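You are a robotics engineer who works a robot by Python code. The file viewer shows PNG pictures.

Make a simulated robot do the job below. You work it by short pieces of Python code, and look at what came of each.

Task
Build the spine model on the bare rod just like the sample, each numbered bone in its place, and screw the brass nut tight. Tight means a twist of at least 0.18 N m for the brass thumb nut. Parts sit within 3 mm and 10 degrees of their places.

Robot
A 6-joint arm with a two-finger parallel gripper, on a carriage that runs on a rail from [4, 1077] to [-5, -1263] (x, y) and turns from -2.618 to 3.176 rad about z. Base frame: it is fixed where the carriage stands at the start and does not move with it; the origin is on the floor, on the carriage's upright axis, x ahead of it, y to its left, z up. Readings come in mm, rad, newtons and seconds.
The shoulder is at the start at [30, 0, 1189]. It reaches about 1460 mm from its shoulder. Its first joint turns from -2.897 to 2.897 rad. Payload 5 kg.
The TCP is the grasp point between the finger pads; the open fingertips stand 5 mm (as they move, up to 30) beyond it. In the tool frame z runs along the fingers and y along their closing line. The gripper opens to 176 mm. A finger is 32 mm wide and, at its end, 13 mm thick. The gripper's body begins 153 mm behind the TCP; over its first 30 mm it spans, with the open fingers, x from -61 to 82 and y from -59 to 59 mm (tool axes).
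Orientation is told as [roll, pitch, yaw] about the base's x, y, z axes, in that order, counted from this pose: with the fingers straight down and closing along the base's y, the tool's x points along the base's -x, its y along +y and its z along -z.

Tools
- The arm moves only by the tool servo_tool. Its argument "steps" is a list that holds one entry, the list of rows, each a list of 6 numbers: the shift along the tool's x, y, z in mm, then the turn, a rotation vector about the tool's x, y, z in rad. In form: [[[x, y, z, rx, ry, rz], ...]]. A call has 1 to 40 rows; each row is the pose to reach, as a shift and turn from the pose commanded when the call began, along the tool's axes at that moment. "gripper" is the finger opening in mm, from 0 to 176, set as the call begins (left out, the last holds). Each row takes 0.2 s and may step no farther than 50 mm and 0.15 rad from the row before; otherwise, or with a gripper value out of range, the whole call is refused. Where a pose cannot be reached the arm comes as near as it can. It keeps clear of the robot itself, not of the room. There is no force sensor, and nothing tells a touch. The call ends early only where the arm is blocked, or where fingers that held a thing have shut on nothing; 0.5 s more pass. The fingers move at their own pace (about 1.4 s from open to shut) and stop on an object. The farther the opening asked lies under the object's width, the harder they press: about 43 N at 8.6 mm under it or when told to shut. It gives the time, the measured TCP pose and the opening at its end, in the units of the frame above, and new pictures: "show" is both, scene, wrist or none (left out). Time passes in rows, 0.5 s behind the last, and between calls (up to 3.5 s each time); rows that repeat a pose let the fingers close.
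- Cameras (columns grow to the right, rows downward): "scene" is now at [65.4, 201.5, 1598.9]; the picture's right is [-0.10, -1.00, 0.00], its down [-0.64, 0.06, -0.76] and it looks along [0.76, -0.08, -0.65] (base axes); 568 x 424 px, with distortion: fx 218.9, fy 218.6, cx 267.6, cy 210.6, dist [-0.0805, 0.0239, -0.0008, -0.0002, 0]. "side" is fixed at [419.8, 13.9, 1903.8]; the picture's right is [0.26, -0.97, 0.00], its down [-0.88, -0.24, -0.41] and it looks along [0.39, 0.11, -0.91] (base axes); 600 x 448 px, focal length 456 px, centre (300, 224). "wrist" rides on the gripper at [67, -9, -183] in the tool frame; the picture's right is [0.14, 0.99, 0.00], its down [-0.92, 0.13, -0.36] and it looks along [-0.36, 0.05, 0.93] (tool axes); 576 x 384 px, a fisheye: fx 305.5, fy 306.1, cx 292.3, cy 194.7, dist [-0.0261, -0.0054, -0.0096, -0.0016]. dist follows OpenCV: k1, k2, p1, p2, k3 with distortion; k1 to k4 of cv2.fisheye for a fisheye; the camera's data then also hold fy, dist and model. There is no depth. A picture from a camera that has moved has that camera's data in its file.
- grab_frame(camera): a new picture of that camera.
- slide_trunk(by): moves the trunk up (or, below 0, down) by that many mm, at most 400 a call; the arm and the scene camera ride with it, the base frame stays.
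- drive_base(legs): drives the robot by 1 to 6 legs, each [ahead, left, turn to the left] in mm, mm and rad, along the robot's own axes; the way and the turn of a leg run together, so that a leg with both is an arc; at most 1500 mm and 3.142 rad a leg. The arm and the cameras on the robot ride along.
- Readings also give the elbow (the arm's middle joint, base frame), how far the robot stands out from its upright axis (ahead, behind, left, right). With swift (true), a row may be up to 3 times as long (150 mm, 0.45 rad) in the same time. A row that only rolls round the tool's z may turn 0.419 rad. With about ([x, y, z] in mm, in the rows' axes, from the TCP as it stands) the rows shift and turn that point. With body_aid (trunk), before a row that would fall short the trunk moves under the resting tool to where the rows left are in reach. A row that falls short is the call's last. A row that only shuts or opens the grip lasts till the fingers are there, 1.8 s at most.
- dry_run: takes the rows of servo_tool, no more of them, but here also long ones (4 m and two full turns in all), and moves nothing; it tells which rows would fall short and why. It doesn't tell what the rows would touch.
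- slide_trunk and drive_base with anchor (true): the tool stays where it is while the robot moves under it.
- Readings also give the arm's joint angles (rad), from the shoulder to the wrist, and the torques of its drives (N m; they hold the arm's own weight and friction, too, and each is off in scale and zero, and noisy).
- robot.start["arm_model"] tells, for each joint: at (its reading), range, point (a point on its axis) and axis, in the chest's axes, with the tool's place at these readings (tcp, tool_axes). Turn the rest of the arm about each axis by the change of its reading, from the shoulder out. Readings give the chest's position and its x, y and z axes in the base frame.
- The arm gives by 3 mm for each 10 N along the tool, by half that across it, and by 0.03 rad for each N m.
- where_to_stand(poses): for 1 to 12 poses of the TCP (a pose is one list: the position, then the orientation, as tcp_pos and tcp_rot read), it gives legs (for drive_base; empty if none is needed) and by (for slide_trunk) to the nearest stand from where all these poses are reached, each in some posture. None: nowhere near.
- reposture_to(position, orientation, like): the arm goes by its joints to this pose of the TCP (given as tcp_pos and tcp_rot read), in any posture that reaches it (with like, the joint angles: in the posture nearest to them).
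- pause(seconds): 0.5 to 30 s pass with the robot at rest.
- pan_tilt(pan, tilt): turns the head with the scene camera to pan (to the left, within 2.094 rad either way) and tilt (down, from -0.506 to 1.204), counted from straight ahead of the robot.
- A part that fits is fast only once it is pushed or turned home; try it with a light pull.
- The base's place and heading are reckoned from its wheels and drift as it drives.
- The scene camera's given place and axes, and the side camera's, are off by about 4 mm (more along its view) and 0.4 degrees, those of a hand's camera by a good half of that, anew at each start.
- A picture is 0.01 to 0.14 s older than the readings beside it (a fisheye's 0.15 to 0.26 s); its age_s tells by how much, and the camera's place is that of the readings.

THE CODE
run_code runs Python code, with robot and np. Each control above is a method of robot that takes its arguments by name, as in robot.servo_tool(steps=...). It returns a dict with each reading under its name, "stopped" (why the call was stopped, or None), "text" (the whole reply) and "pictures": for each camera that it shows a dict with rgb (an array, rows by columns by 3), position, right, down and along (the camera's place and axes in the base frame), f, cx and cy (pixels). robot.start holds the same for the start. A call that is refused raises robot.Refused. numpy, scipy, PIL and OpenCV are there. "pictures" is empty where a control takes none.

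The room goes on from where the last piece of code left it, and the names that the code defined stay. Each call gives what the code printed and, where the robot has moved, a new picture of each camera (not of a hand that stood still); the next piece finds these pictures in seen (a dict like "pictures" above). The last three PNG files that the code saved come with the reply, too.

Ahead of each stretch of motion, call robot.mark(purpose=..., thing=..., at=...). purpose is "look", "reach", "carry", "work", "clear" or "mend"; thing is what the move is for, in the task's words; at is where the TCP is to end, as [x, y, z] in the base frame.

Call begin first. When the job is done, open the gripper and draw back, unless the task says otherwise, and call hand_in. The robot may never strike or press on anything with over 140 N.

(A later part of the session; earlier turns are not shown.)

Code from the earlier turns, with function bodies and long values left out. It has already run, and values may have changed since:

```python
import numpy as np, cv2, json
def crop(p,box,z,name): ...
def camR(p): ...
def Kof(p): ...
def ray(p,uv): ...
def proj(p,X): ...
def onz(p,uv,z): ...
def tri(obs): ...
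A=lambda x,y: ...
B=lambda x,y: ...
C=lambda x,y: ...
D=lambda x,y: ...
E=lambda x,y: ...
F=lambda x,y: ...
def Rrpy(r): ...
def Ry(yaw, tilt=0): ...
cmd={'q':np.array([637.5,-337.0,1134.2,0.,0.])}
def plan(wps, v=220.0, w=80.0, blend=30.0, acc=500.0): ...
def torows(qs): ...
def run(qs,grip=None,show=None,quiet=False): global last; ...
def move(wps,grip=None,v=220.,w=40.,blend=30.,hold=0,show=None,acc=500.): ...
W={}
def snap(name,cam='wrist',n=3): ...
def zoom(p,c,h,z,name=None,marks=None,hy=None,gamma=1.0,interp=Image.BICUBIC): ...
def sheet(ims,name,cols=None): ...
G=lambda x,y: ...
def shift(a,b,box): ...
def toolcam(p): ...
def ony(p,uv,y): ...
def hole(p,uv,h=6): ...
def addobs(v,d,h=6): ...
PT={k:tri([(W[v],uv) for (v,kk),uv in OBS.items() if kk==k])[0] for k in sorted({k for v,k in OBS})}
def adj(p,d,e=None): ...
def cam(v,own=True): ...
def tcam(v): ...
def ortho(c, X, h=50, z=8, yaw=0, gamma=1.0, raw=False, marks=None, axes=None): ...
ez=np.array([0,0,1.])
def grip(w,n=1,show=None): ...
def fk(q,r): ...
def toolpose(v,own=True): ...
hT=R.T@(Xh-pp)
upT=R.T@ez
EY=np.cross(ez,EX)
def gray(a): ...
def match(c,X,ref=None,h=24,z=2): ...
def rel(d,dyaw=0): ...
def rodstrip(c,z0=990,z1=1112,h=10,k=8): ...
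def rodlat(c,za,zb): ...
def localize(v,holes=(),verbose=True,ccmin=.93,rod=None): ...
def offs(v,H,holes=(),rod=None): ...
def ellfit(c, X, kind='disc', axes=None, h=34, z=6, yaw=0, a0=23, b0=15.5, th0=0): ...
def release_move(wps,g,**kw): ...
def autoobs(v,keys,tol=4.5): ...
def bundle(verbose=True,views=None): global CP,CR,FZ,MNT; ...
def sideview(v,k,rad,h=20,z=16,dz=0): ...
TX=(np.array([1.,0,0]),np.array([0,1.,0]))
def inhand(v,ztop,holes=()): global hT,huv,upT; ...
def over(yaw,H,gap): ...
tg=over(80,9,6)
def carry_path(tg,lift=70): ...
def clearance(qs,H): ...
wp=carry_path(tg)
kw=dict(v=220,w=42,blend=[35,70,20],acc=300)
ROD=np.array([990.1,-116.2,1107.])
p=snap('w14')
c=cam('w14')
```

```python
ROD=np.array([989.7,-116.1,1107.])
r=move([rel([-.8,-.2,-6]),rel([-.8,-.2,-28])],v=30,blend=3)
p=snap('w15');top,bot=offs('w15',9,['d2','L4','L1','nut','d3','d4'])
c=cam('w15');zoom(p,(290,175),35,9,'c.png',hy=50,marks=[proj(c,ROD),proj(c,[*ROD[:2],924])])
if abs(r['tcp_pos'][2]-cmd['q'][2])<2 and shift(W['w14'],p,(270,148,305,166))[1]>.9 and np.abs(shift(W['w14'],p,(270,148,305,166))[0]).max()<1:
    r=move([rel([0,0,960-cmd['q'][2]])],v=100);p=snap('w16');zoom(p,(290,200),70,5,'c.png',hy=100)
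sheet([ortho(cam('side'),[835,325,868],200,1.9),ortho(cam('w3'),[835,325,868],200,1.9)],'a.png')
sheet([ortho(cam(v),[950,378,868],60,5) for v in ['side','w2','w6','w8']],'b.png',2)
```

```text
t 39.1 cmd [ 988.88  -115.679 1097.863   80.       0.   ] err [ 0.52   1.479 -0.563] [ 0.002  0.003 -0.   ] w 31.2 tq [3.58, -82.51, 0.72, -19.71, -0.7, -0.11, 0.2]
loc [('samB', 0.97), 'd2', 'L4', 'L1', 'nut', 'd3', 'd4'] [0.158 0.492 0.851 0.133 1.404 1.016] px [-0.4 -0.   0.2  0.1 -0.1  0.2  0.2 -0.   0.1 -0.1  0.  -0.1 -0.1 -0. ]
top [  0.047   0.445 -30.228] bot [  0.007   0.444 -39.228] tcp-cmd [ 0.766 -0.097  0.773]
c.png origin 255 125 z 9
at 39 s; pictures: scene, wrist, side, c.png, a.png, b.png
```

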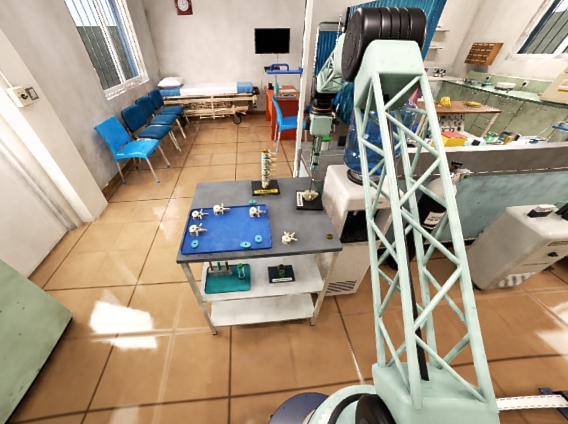

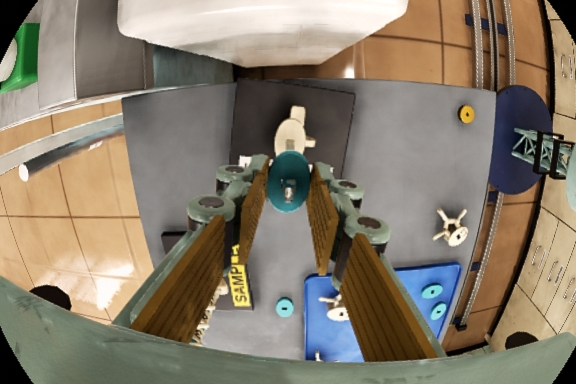

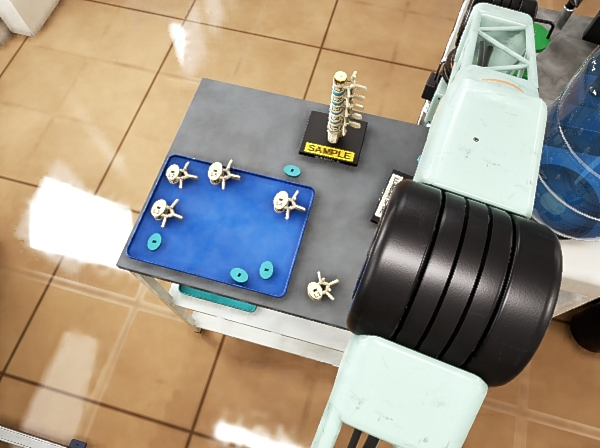

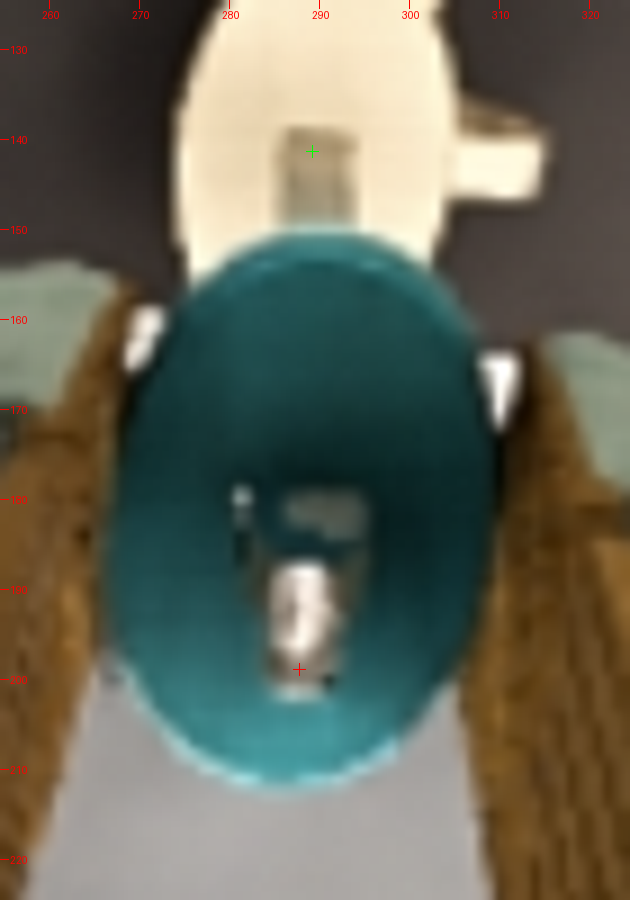

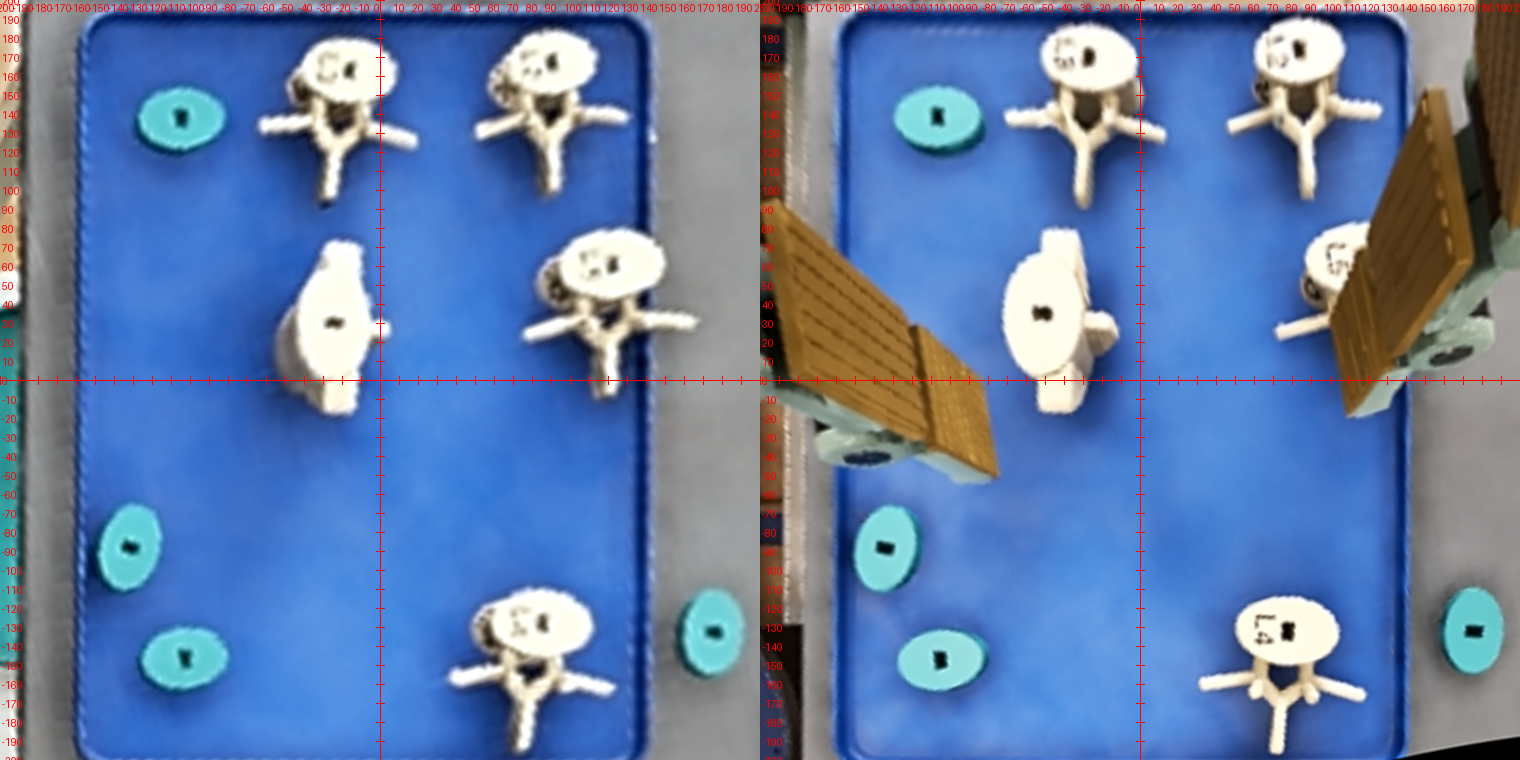

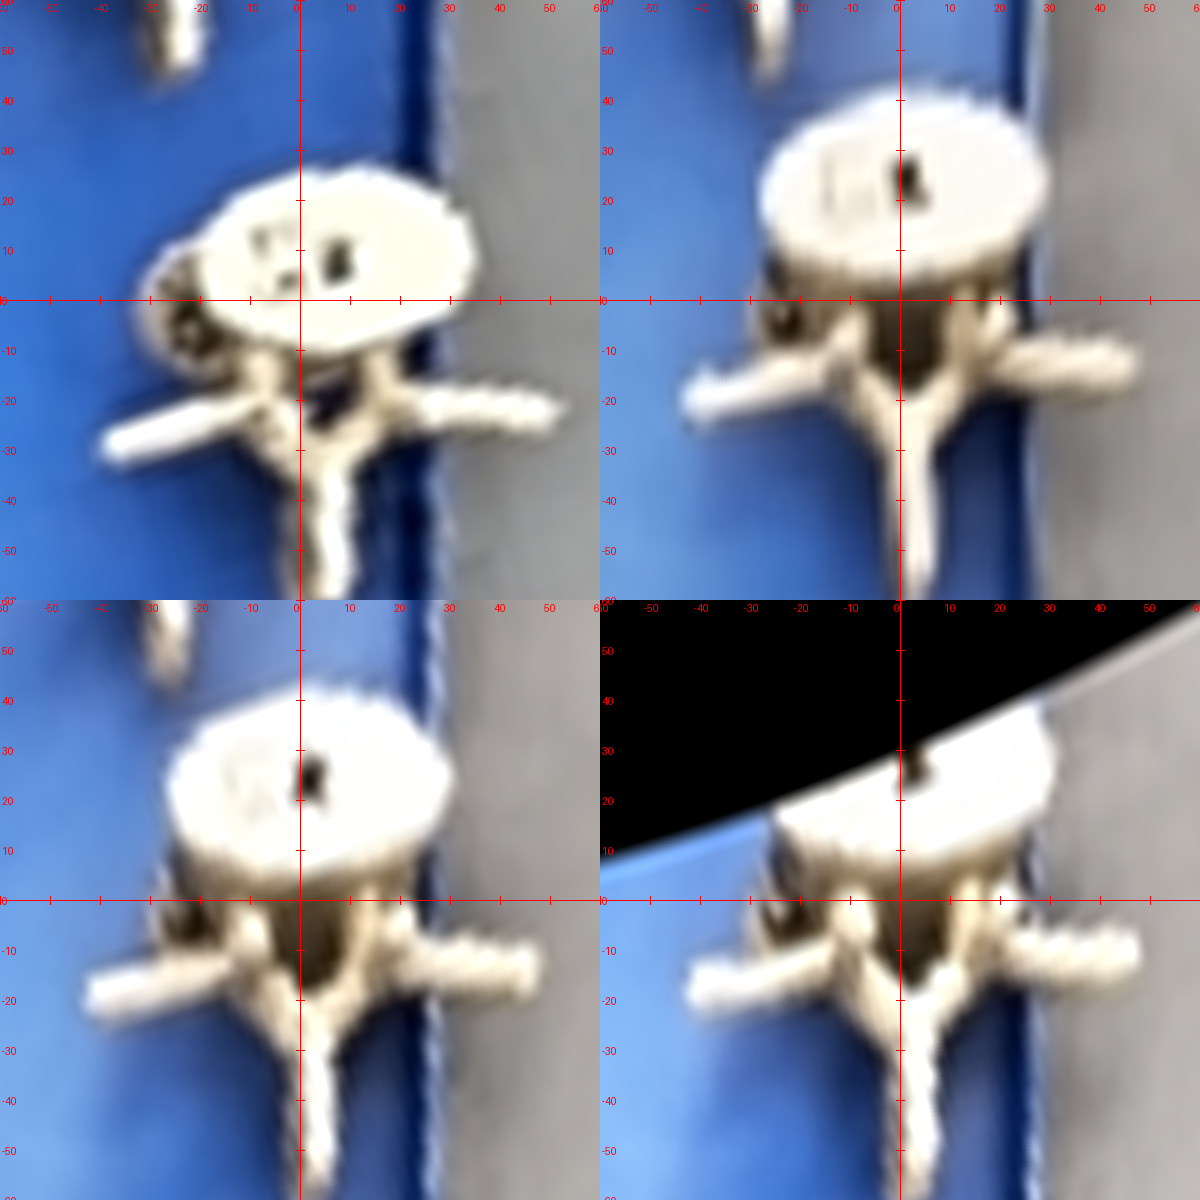

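```python
r=move([rel([0.2,.4,960-cmd['q'][2]])],v=100);p=snap('w16');zoom(p,(290,220),100,4,'c.png',hy=150)
top,bot=offs('w16',9,['d2','L4','L1','nut'])
# rim profile seen from several cameras: x-range at y=300 / 230
ims=[]
for v,y in [('side',300),('c3',260),('w3',230),('w12',260),('w11',290),('w2',260),('w15',260),('w4',200)]:
    c=cam(v);ims.append(ortho(c,[972,y,868],16,11));d=np.array([972,y,868])-c['position'];print(v,'dx per dz',-d[0]/d[2])
sheet(ims,'a.png',4)
ims=[]
for v,y in [('side',330),('c3',330),('w3',330),('w4',330),('w5',330),('w1',330),('w0',200),('w2',330)]:
    c=cam(v);ims.append(ortho(c,[678,y,868],16,11));d=np.array([678,y,868])-c['position'];print(v,'dx per dz',-d[0]/d[2])
sheet(ims,'b.png',4)
```

```text
t 41.1 cmd [ 989.146 -115.32   960.      80.       0.   ] err [0.154 0.22  0.8  ] [ 0.     0.001 -0.   ] w 31.2 tq [2.03, -84.6, 0.36, -17.34, 0.11, 0.11, 0.09]
c.png origin 190 70 z 4
loc ['L1', 'nut'] [-0.209 -0.34  -0.36   1.037 -1.497  2.499] px [ 0.1 -0.  -0.1  0.1]
top [  -0.316    1.25  -168.088] bot [  -0.31     1.261 -177.088] tcp-cmd [0.165 0.391 0.774]
side dx per dz 0.5318550295409028
c3 dx per dz 1.2417631740671802
w3 dx per dz 0.2662624673896613
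w12 dx per dz 0.38918159301475885
w11 dx per dz 0.33878554050147064
w2 dx per dz 0.2514907702526724
w15 dx per dz -0.03200277590898961
w4 dx per dz 0.11732214582355527
side dx per dz 0.24691600003190478
c3 dx per dz 0.8392981767336772
w3 dx per dz -0.5834831442668968
w4 dx per dz -1.1733969387089984
w5 dx per dz -1.459992071499873
w1 dx per dz -0.08689208824953369
w0 dx per dz 0.24591184834860425
w2 dx per dz -0.3661258425987226
at 41 s; pictures: scene, wrist, side, c.png, a.png, b.png
```

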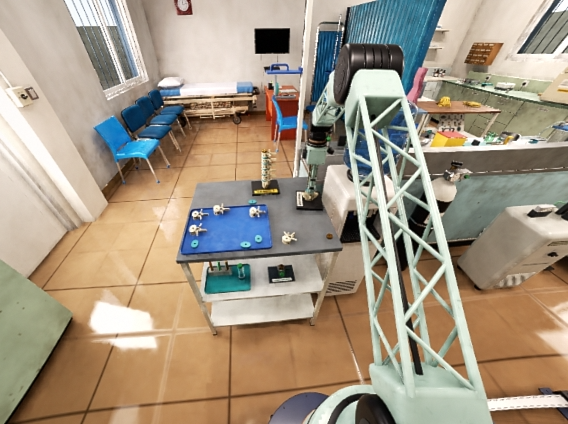

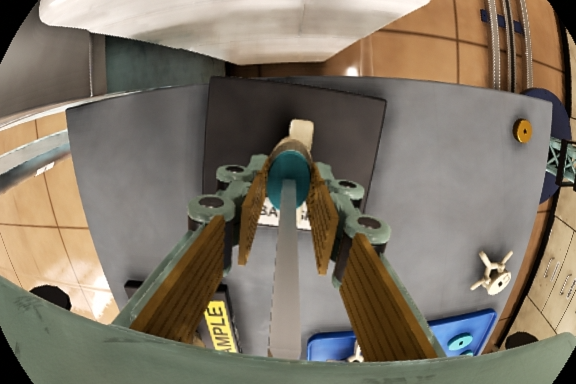

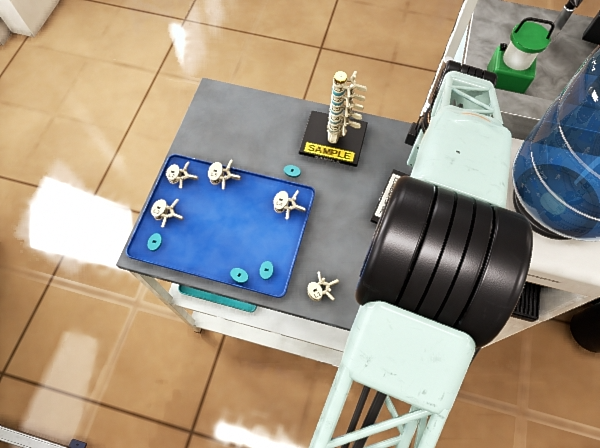

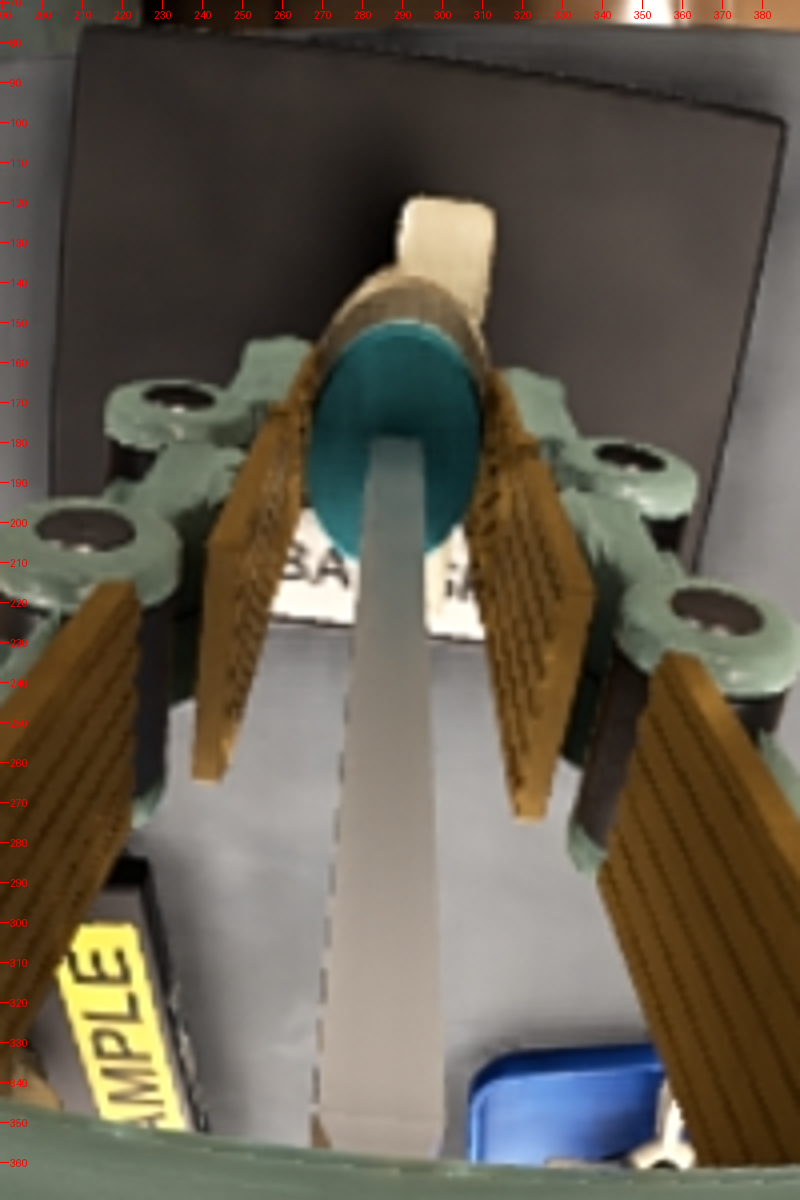

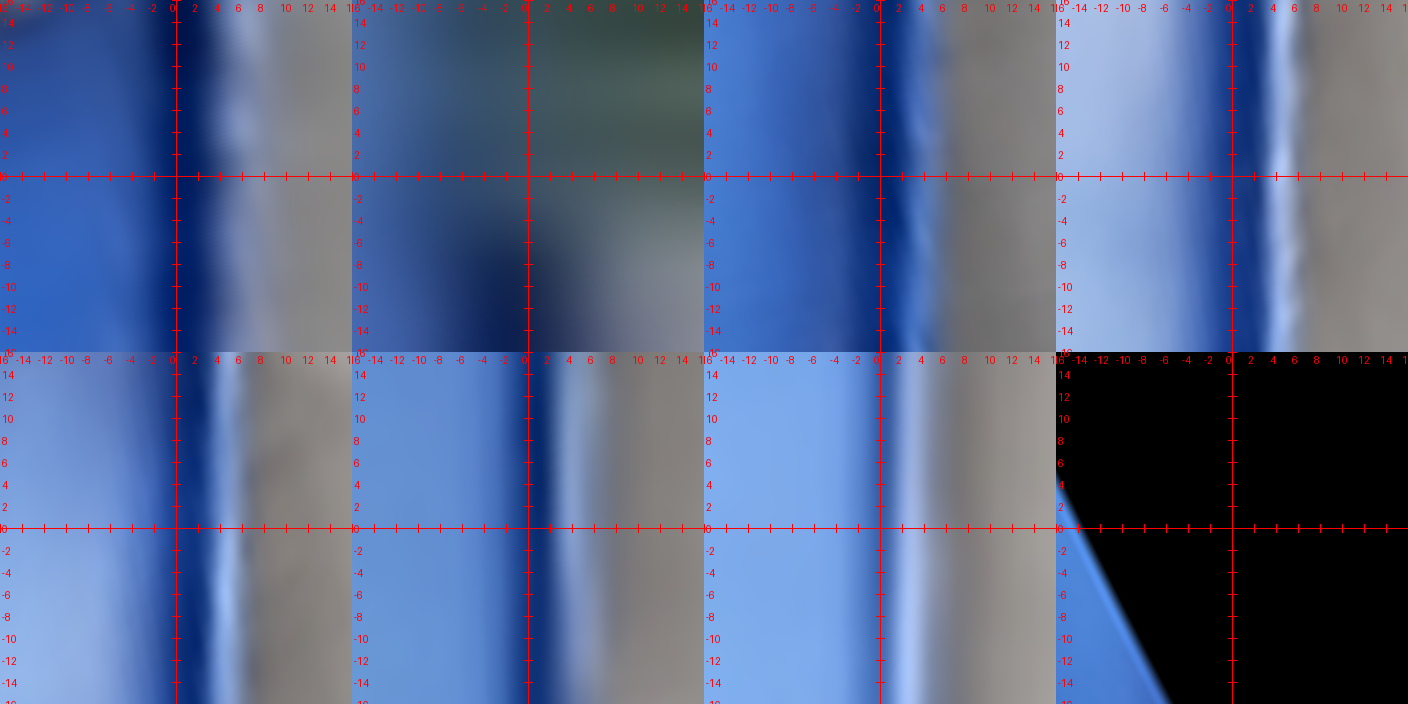

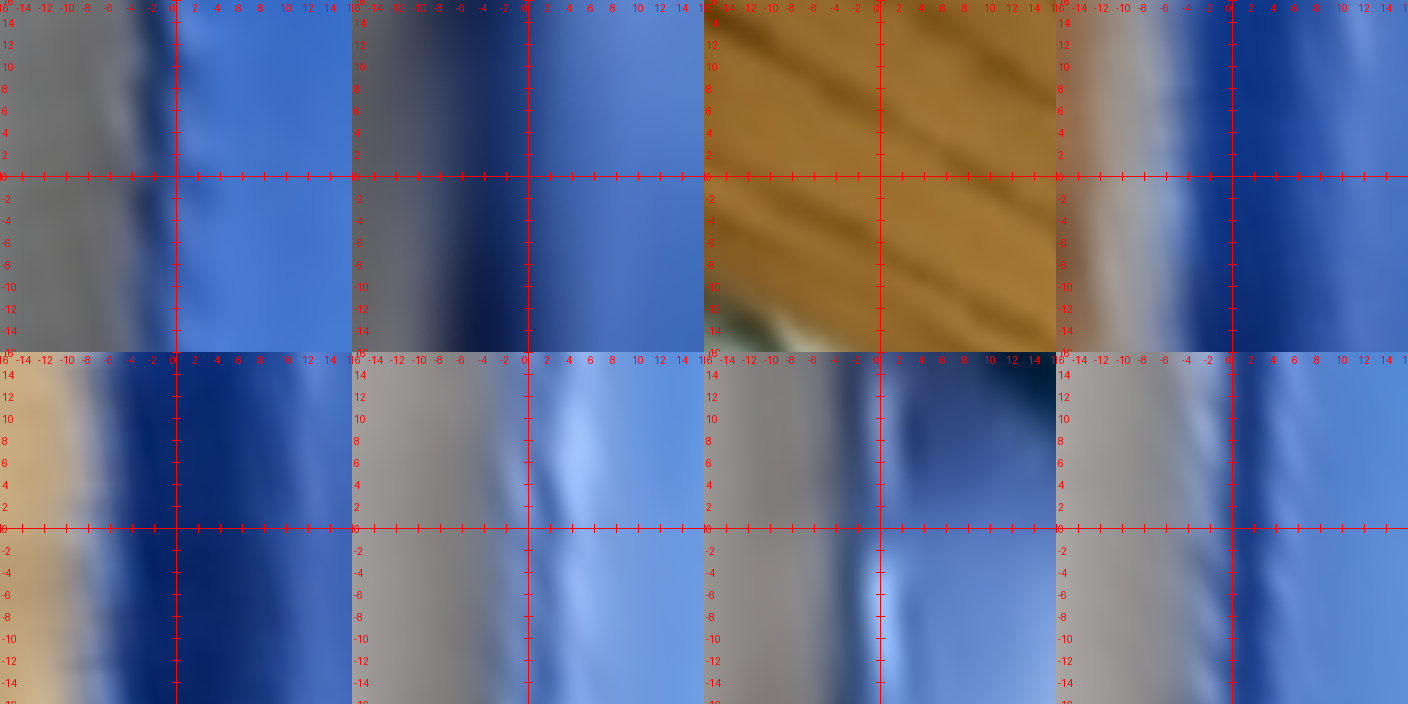

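```python
robot.mark(purpose='clear',thing='first disc',at=list(map(float,rel([0,60,50])[:3])))
r=grip(76)
robot.mark(purpose='reach',thing='bone L5',at=[946.5,380.,905.5])
r=move([rel([0,55,60]),(955,300,990,91,0),(946.5,380.5,975,93,0),(946.5,380.5,940,93,0)],v=230,blend=[40,60,30],hold=1)
p=snap('w17');crop(p,(0,0,576,384),2.5,'a.png');snap('c17','scene');snap('s17','side')
pp,R=localize('w17',['L2','L3','L4','L5','d5']);c=cam('w17');print(pp-cmd['q'][:3])
print(ellfit(c,PT['L5'],'bone',a0=27,b0=18,th0=3))
ortho(c,PT['L5'],70,7,yaw=3).save('b.png')
```

```text
t 41.8 cmd [ 989.146 -115.32   960.      80.       0.   ] err [0.054 0.12  0.8  ] [ 0.     0.001 -0.   ] w 76.5 tq [0.71, -85.3, 0.19, -17.84, 0.02, -0.05, 0.26]
t 45.4 cmd [946.5 380.5 940.   93.    0. ] err [-2.3  0.4 -0.2] [-0.     0.002  0.002] w 76.5 tq [1.45, -86.37, 0.54, -18.09, 0.15, 0.04, 0.11]
loc ['L2', 'L5', 'd5'] [-0.79   0.105 -1.027 -4.51  -1.064  0.596] px [ 0.5 -0.2 -0.2 -0.  -0.2  0.1]
[-1.907 -0.415 -1.716]
[-0.033  0.164 26.74  17.1    4.143  0.197]
at 45 s; pictures: scene, wrist, side, a.png, b.png
```

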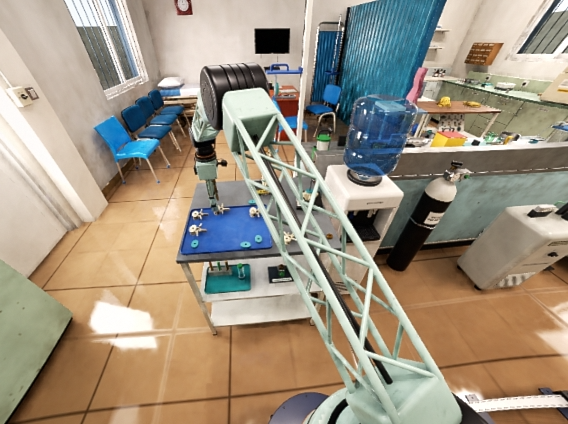

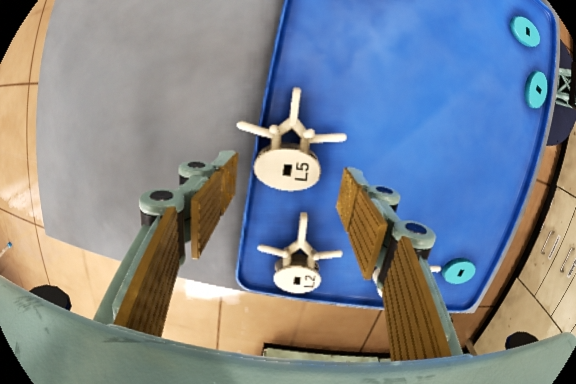

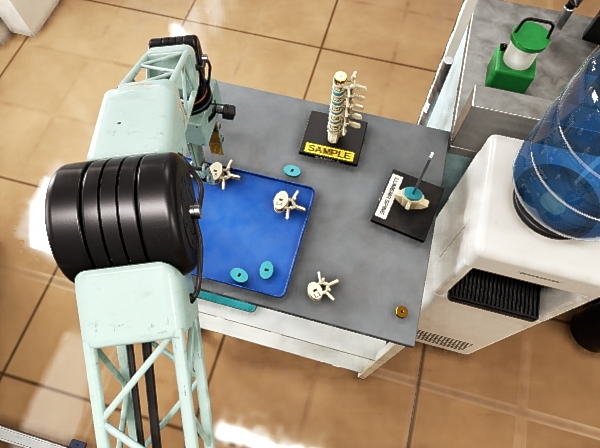

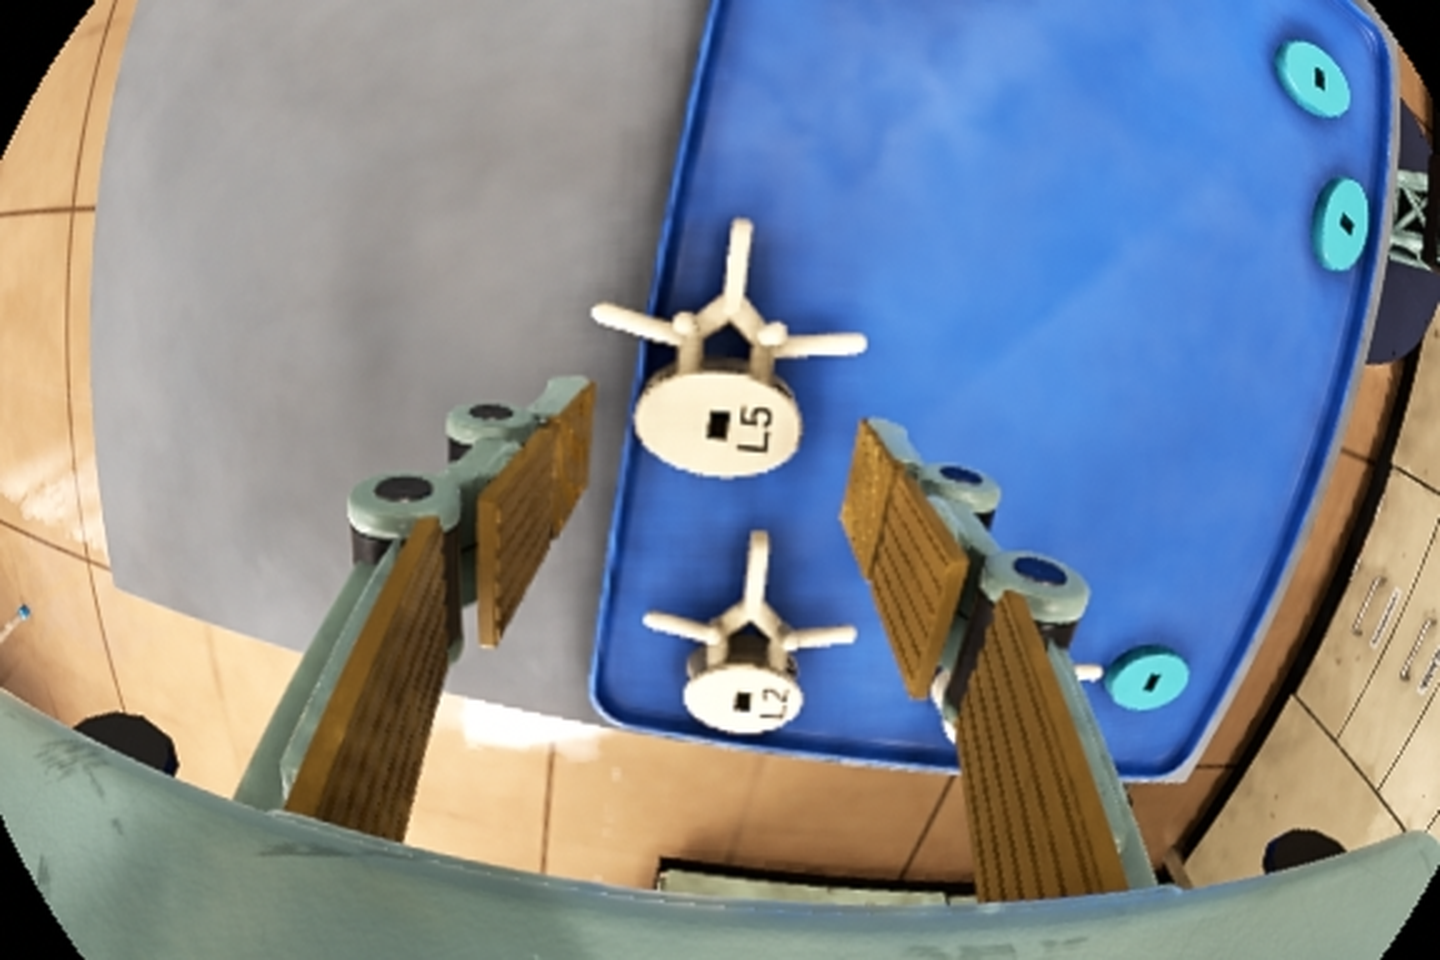

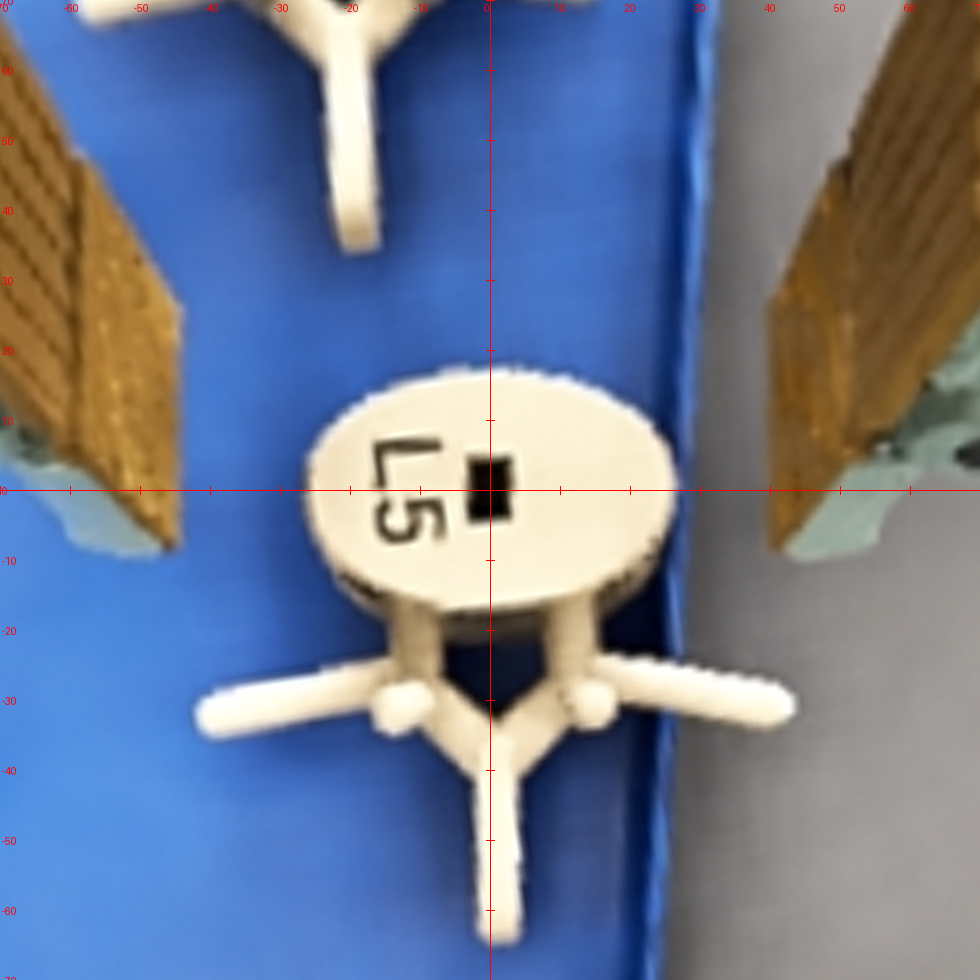

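```python
r=move([(947.6,378.3,906,94.1,0)],v=50)
r=grip(38)
p=snap('w18');inhand('w18',890.2,['L2','d5','d3','d4'])
print(ellfit(tcam('w18'),hT,'bone',axes=TX,a0=26.7,b0=17.1,th0=90))
ortho(tcam('w18'),hT,70,7,axes=TX).save('b.png')
```

```text
t 46.5 cmd [947.6 378.3 906.   94.1   0. ] err [-0.9  0.6 -0.8] [0.001 0.005 0.001] w 76.5 tq [0.65, -88.68, 0.04, -18.04, 0.19, -0.07, -0.01]
t 47.3 cmd [947.6 378.3 906.   94.1   0. ] err [-1.   0.6 -0.5] [0.001 0.005 0.001] w 53.5 tq [1.29, -87.79, 0.67, -18.07, 0.09, -0.03, 0.17]
loc ['L2', 'd5', 'd3', 'd4'] [-1.397 -0.213 -0.249  0.476 -1.892  0.294] px [ 0.4 -0.1 -0.3  0.2 -0.  -0.1  0.  -0. ]
hole px [287.896 185.646] hT [ 0.863 -0.378 14.553] up [ 0.003  0.002 -1.   ]
[ 0.069 -0.027 25.518 17.41  90.336  0.209]
at 47 s; pictures: scene, wrist, side, b.png
```

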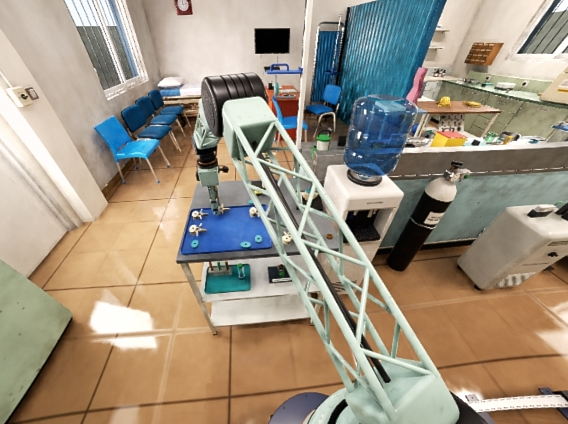

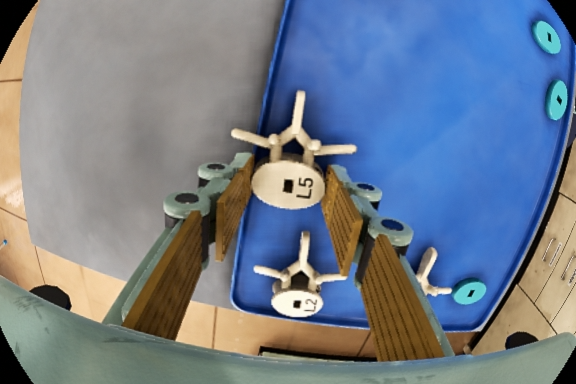

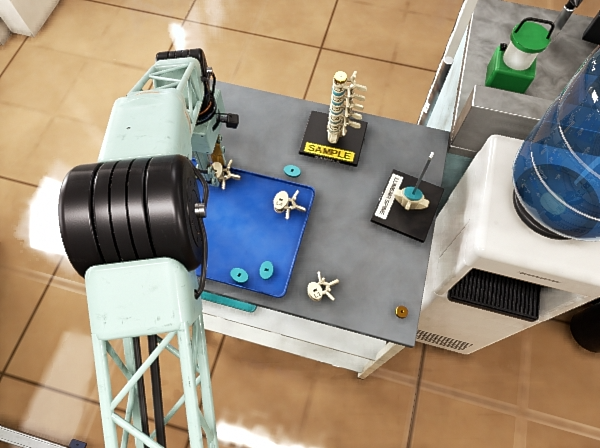

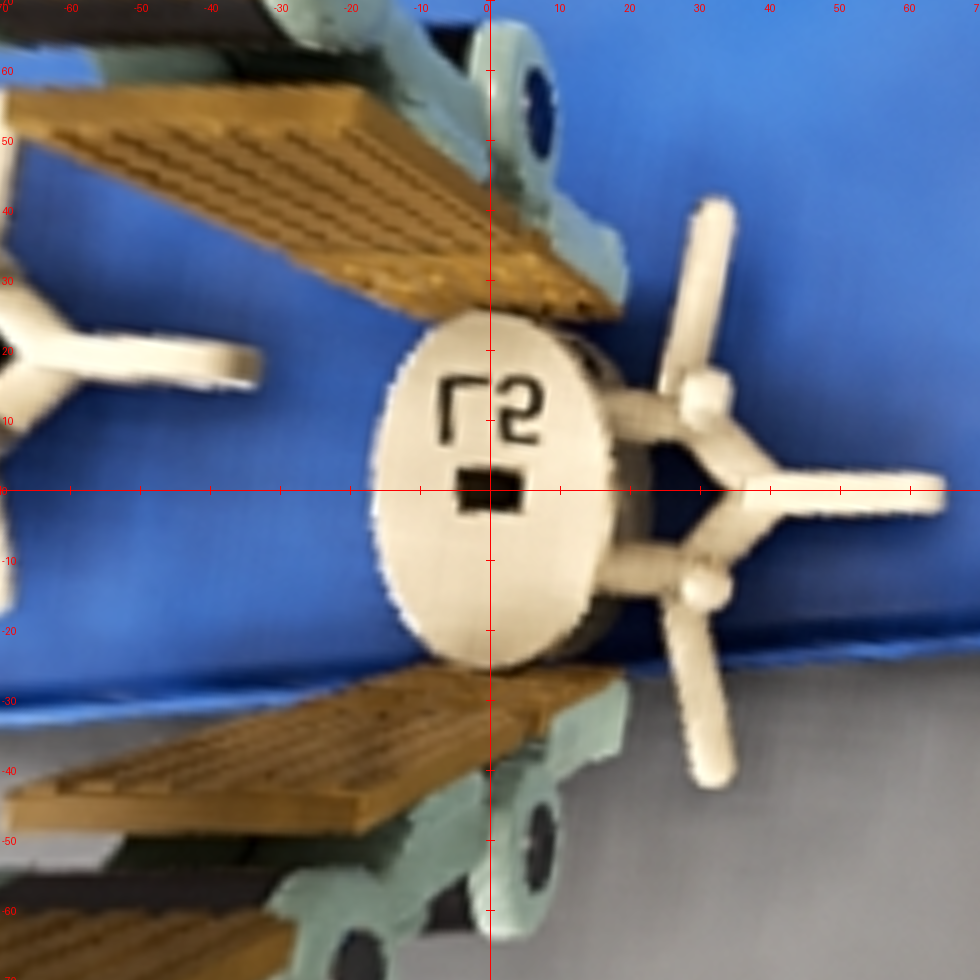

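```python
def carry(yaw,H,thing,zseat,gap=6):
    tg=over(yaw,H,gap);wp=carry_path(tg);kw=dict(v=230,w=42,blend=[35,70,20],acc=300)
    cl=clearance(plan(wp,**kw),H);print(cl)
    assert all(z>8 for d,z in cl if 3<d<95)
    robot.mark(purpose='carry',thing=thing,at=[float(tg[0]),float(tg[1]),float(zseat+H+hT[2])])
    return move(wp,hold=2,**kw)
r=carry(-10,27.5,'bone L5',933)
p=snap('w19');top,bot=offs('w19',27.5,['d2','L4','L2'])
print(hole(p,huv,13),shift(W['w18'],p,(265,170,315,200)))
c=cam('w19');zoom(p,(292,150),60,8,'b.png',hy=70,marks=[proj(c,ROD),proj(c,[*ROD[:2],933])])
```

```text
[[101.0, 25.0], [73.0, 29.0], [45.0, 30.0], [20.0, 31.0], [3.0, 28.0], [1.0, 12.0], [1.0, 6.0]]
t 52.5 cmd [ 990.615 -115.877 1155.053  -10.       0.   ] err [ 1.285 -1.123  0.347] [ 0.001  0.003 -0.   ] w 53.5 tq [1.66, -82.21, 1.18, -19.73, 0.13, -0.05, 0.12]
loc [('labB', 0.99), ('samA', 0.96), ('samB', 0.97), 'd2', 'L4'] [ 0.055 -0.129 -0.352 -2.793 -4.036 -0.02 ] px [-0.   0.2 -0.  -0.1 -0.1  0.1  0.1 -0.   0.  -0. ]
top [ 1.592 -0.845 33.802] bot [ 1.619 -0.947  6.302] tcp-cmd [ 1.416 -1.052  0.301]
[287.974 185.649] (array([0.07 , 0.025], dtype=float32), 0.9911215310621257)
b.png origin 232 80 z 8
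at 52 s; pictures: scene, wrist, side, b.png
```

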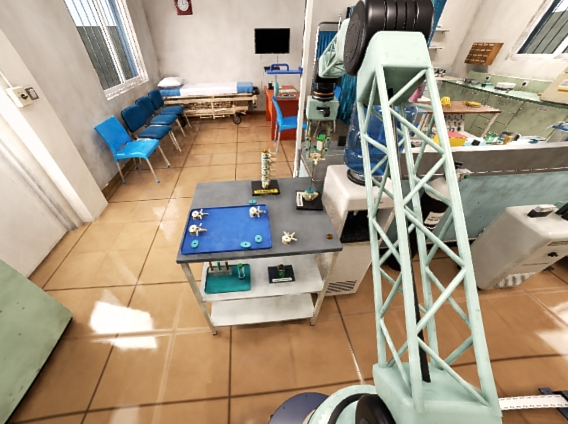

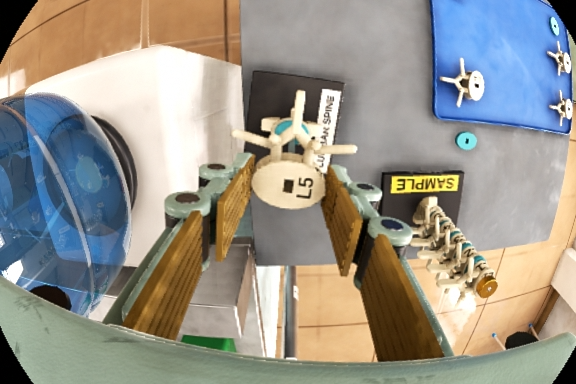

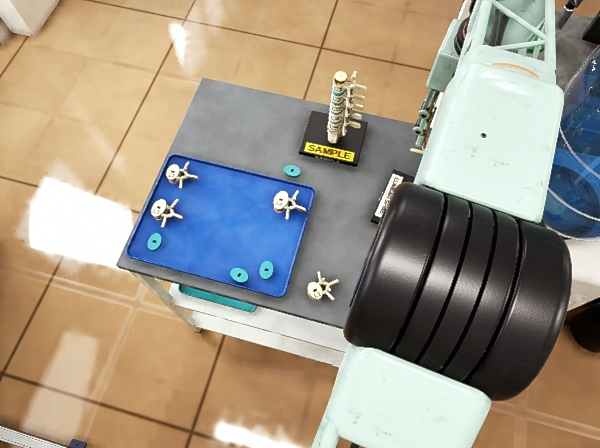

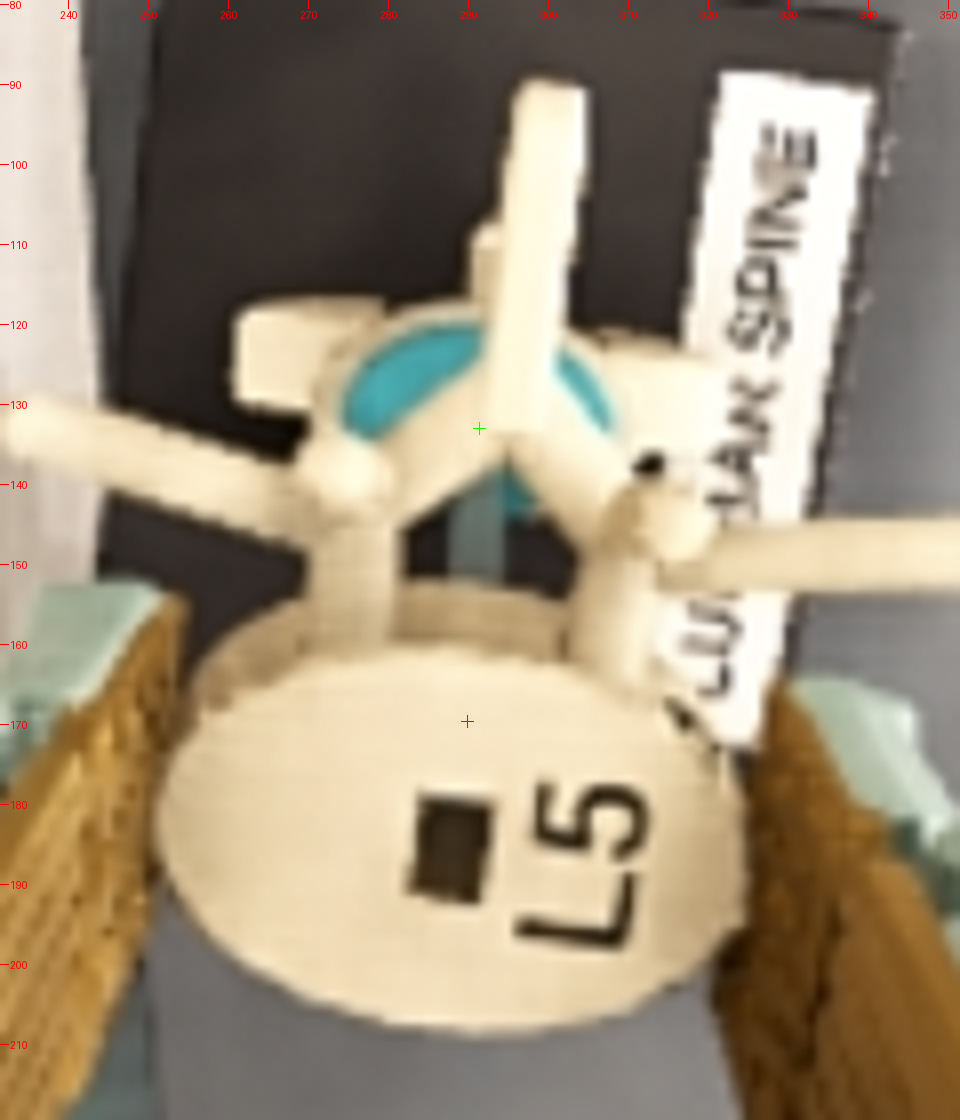

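```python
def enter(dx,dy,dz=-19): return move([rel([dx,dy,-3]),rel([dx,dy,dz])],v=25,blend=2)
r=enter(-1.1,.75)
p=snap('w20');top,bot=offs('w20',27.5,['d2','L4','L2'])
print(shift(W['w19'],p,(265,170,315,200)),shift(W['w19'],p,(288,84,312,104)))
c=cam('w20');zoom(p,(292,150),60,7,'b.png',hy=70,marks=[proj(c,ROD),proj(c,[*ROD[:2],933])])
```

```text
t 53.7 cmd [ 989.662 -114.948 1136.053  -10.       0.   ] err [-0.262  0.148  0.347] [ 0.001  0.003 -0.   ] w 53.5 tq [1.66, -82.74, 1.07, -19.29, 0.0, -0.09, 0.07]
loc [('labB', 0.99), ('samA', 0.98), ('samB', 0.98), 'd2', 'L4'] [ 0.091 -1.073  0.218  0.103 -3.546 -1.183] px [-0.2  0.1 -0.2  0.  -0.1  0.1  0.1  0.   0.3 -0.2]
top [-1.054  0.518 15.387] bot [ -1.027   0.496 -12.113] tcp-cmd [-0.008 -0.222  0.888]
(array([-0.012, -0.062], dtype=float32), 0.9979274361593438) (array([0.003, 0.047], dtype=float32), 0.9987863741713033)
b.png origin 232 80 z 7
at 54 s; pictures: scene, wrist, side, b.png
```

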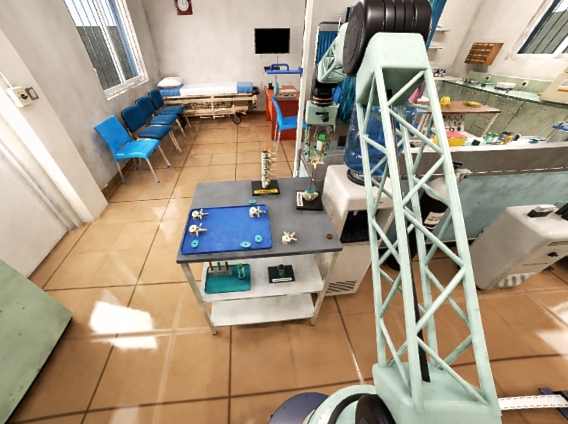

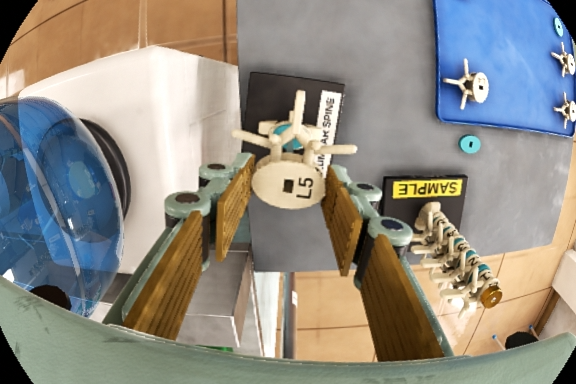

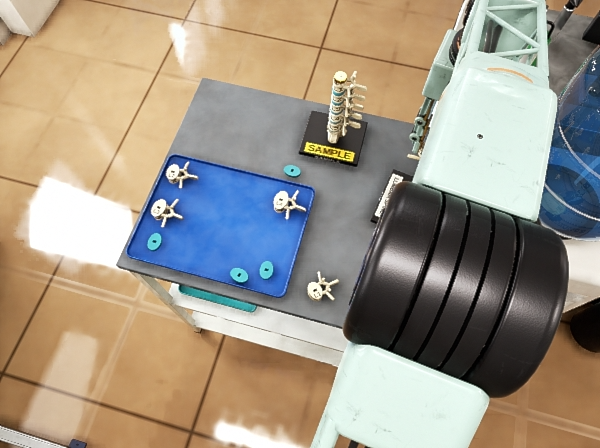

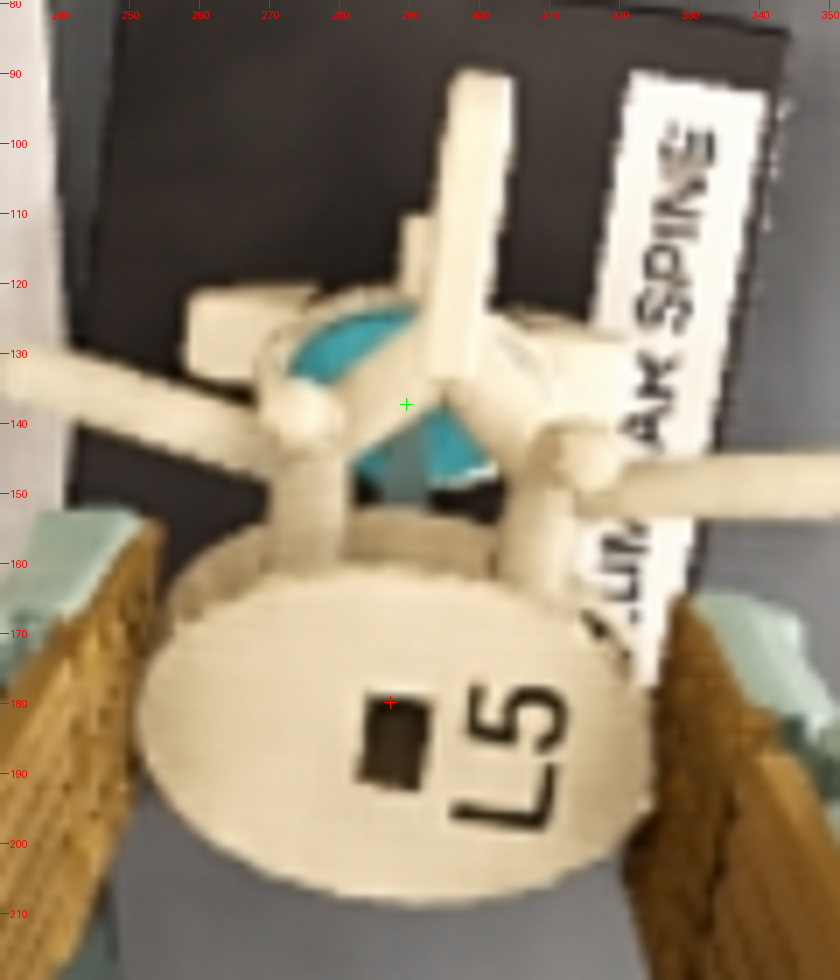

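```python
def slide(zend,dx=0,dy=0,slow=24,dyaw=0):
    L=cmd['q'][2]-zend;d=[];x=0;st=6.
    while x<L-1e-6:
        st=6. if x<slow else min(20.,st+5)
        st=min(st,max(4.,(L-x)*.55),L-x);x+=st;d.append(x)
    return run(np.array([rel([dx,dy,-a],dyaw) for a in d]))
r=slide(933+27.5+hT[2]+.7,.4,-.2)
p=snap('w21');top,bot=offs('w21',27.5,['d2','L4'])
print(shift(W['w19'],p,(288,84,312,104)))
c=cam('w21');zoom(p,(292,170),70,6,'b.png',hy=90)
snap('c21','scene');zoom(W['c21'],(310,185),30,14,'a.png')
```

```text
t 56.6 cmd [ 990.021 -115.214  975.753  -10.       0.   ] err [-1.221 -0.786  0.947] [0.002 0.002 0.002] w 53.5 tq [1.49, -81.67, 0.56, -17.61, -0.36, -0.87, 0.09]
loc [('labB', 0.99), ('samA', 0.99), ('samB', 0.98), 'd2', 'L4'] [ 0.891  0.617 -0.62  -2.867 -0.184 -0.215] px [ 0.1  0.3 -0.1 -0.1 -0.1  0.  -0.   0.   0.1 -0.2]
top [  -0.405   -0.671 -144.647] bot [  -0.499   -0.701 -172.147] tcp-cmd [ 0.13  -1.246  1.149]
(array([-0.005,  0.187], dtype=float32), 0.9956993120751618)
b.png origin 222 80 z 6
a.png origin 280 155 z 14
at 57 s; pictures: scene, wrist, side, b.png, a.png
```

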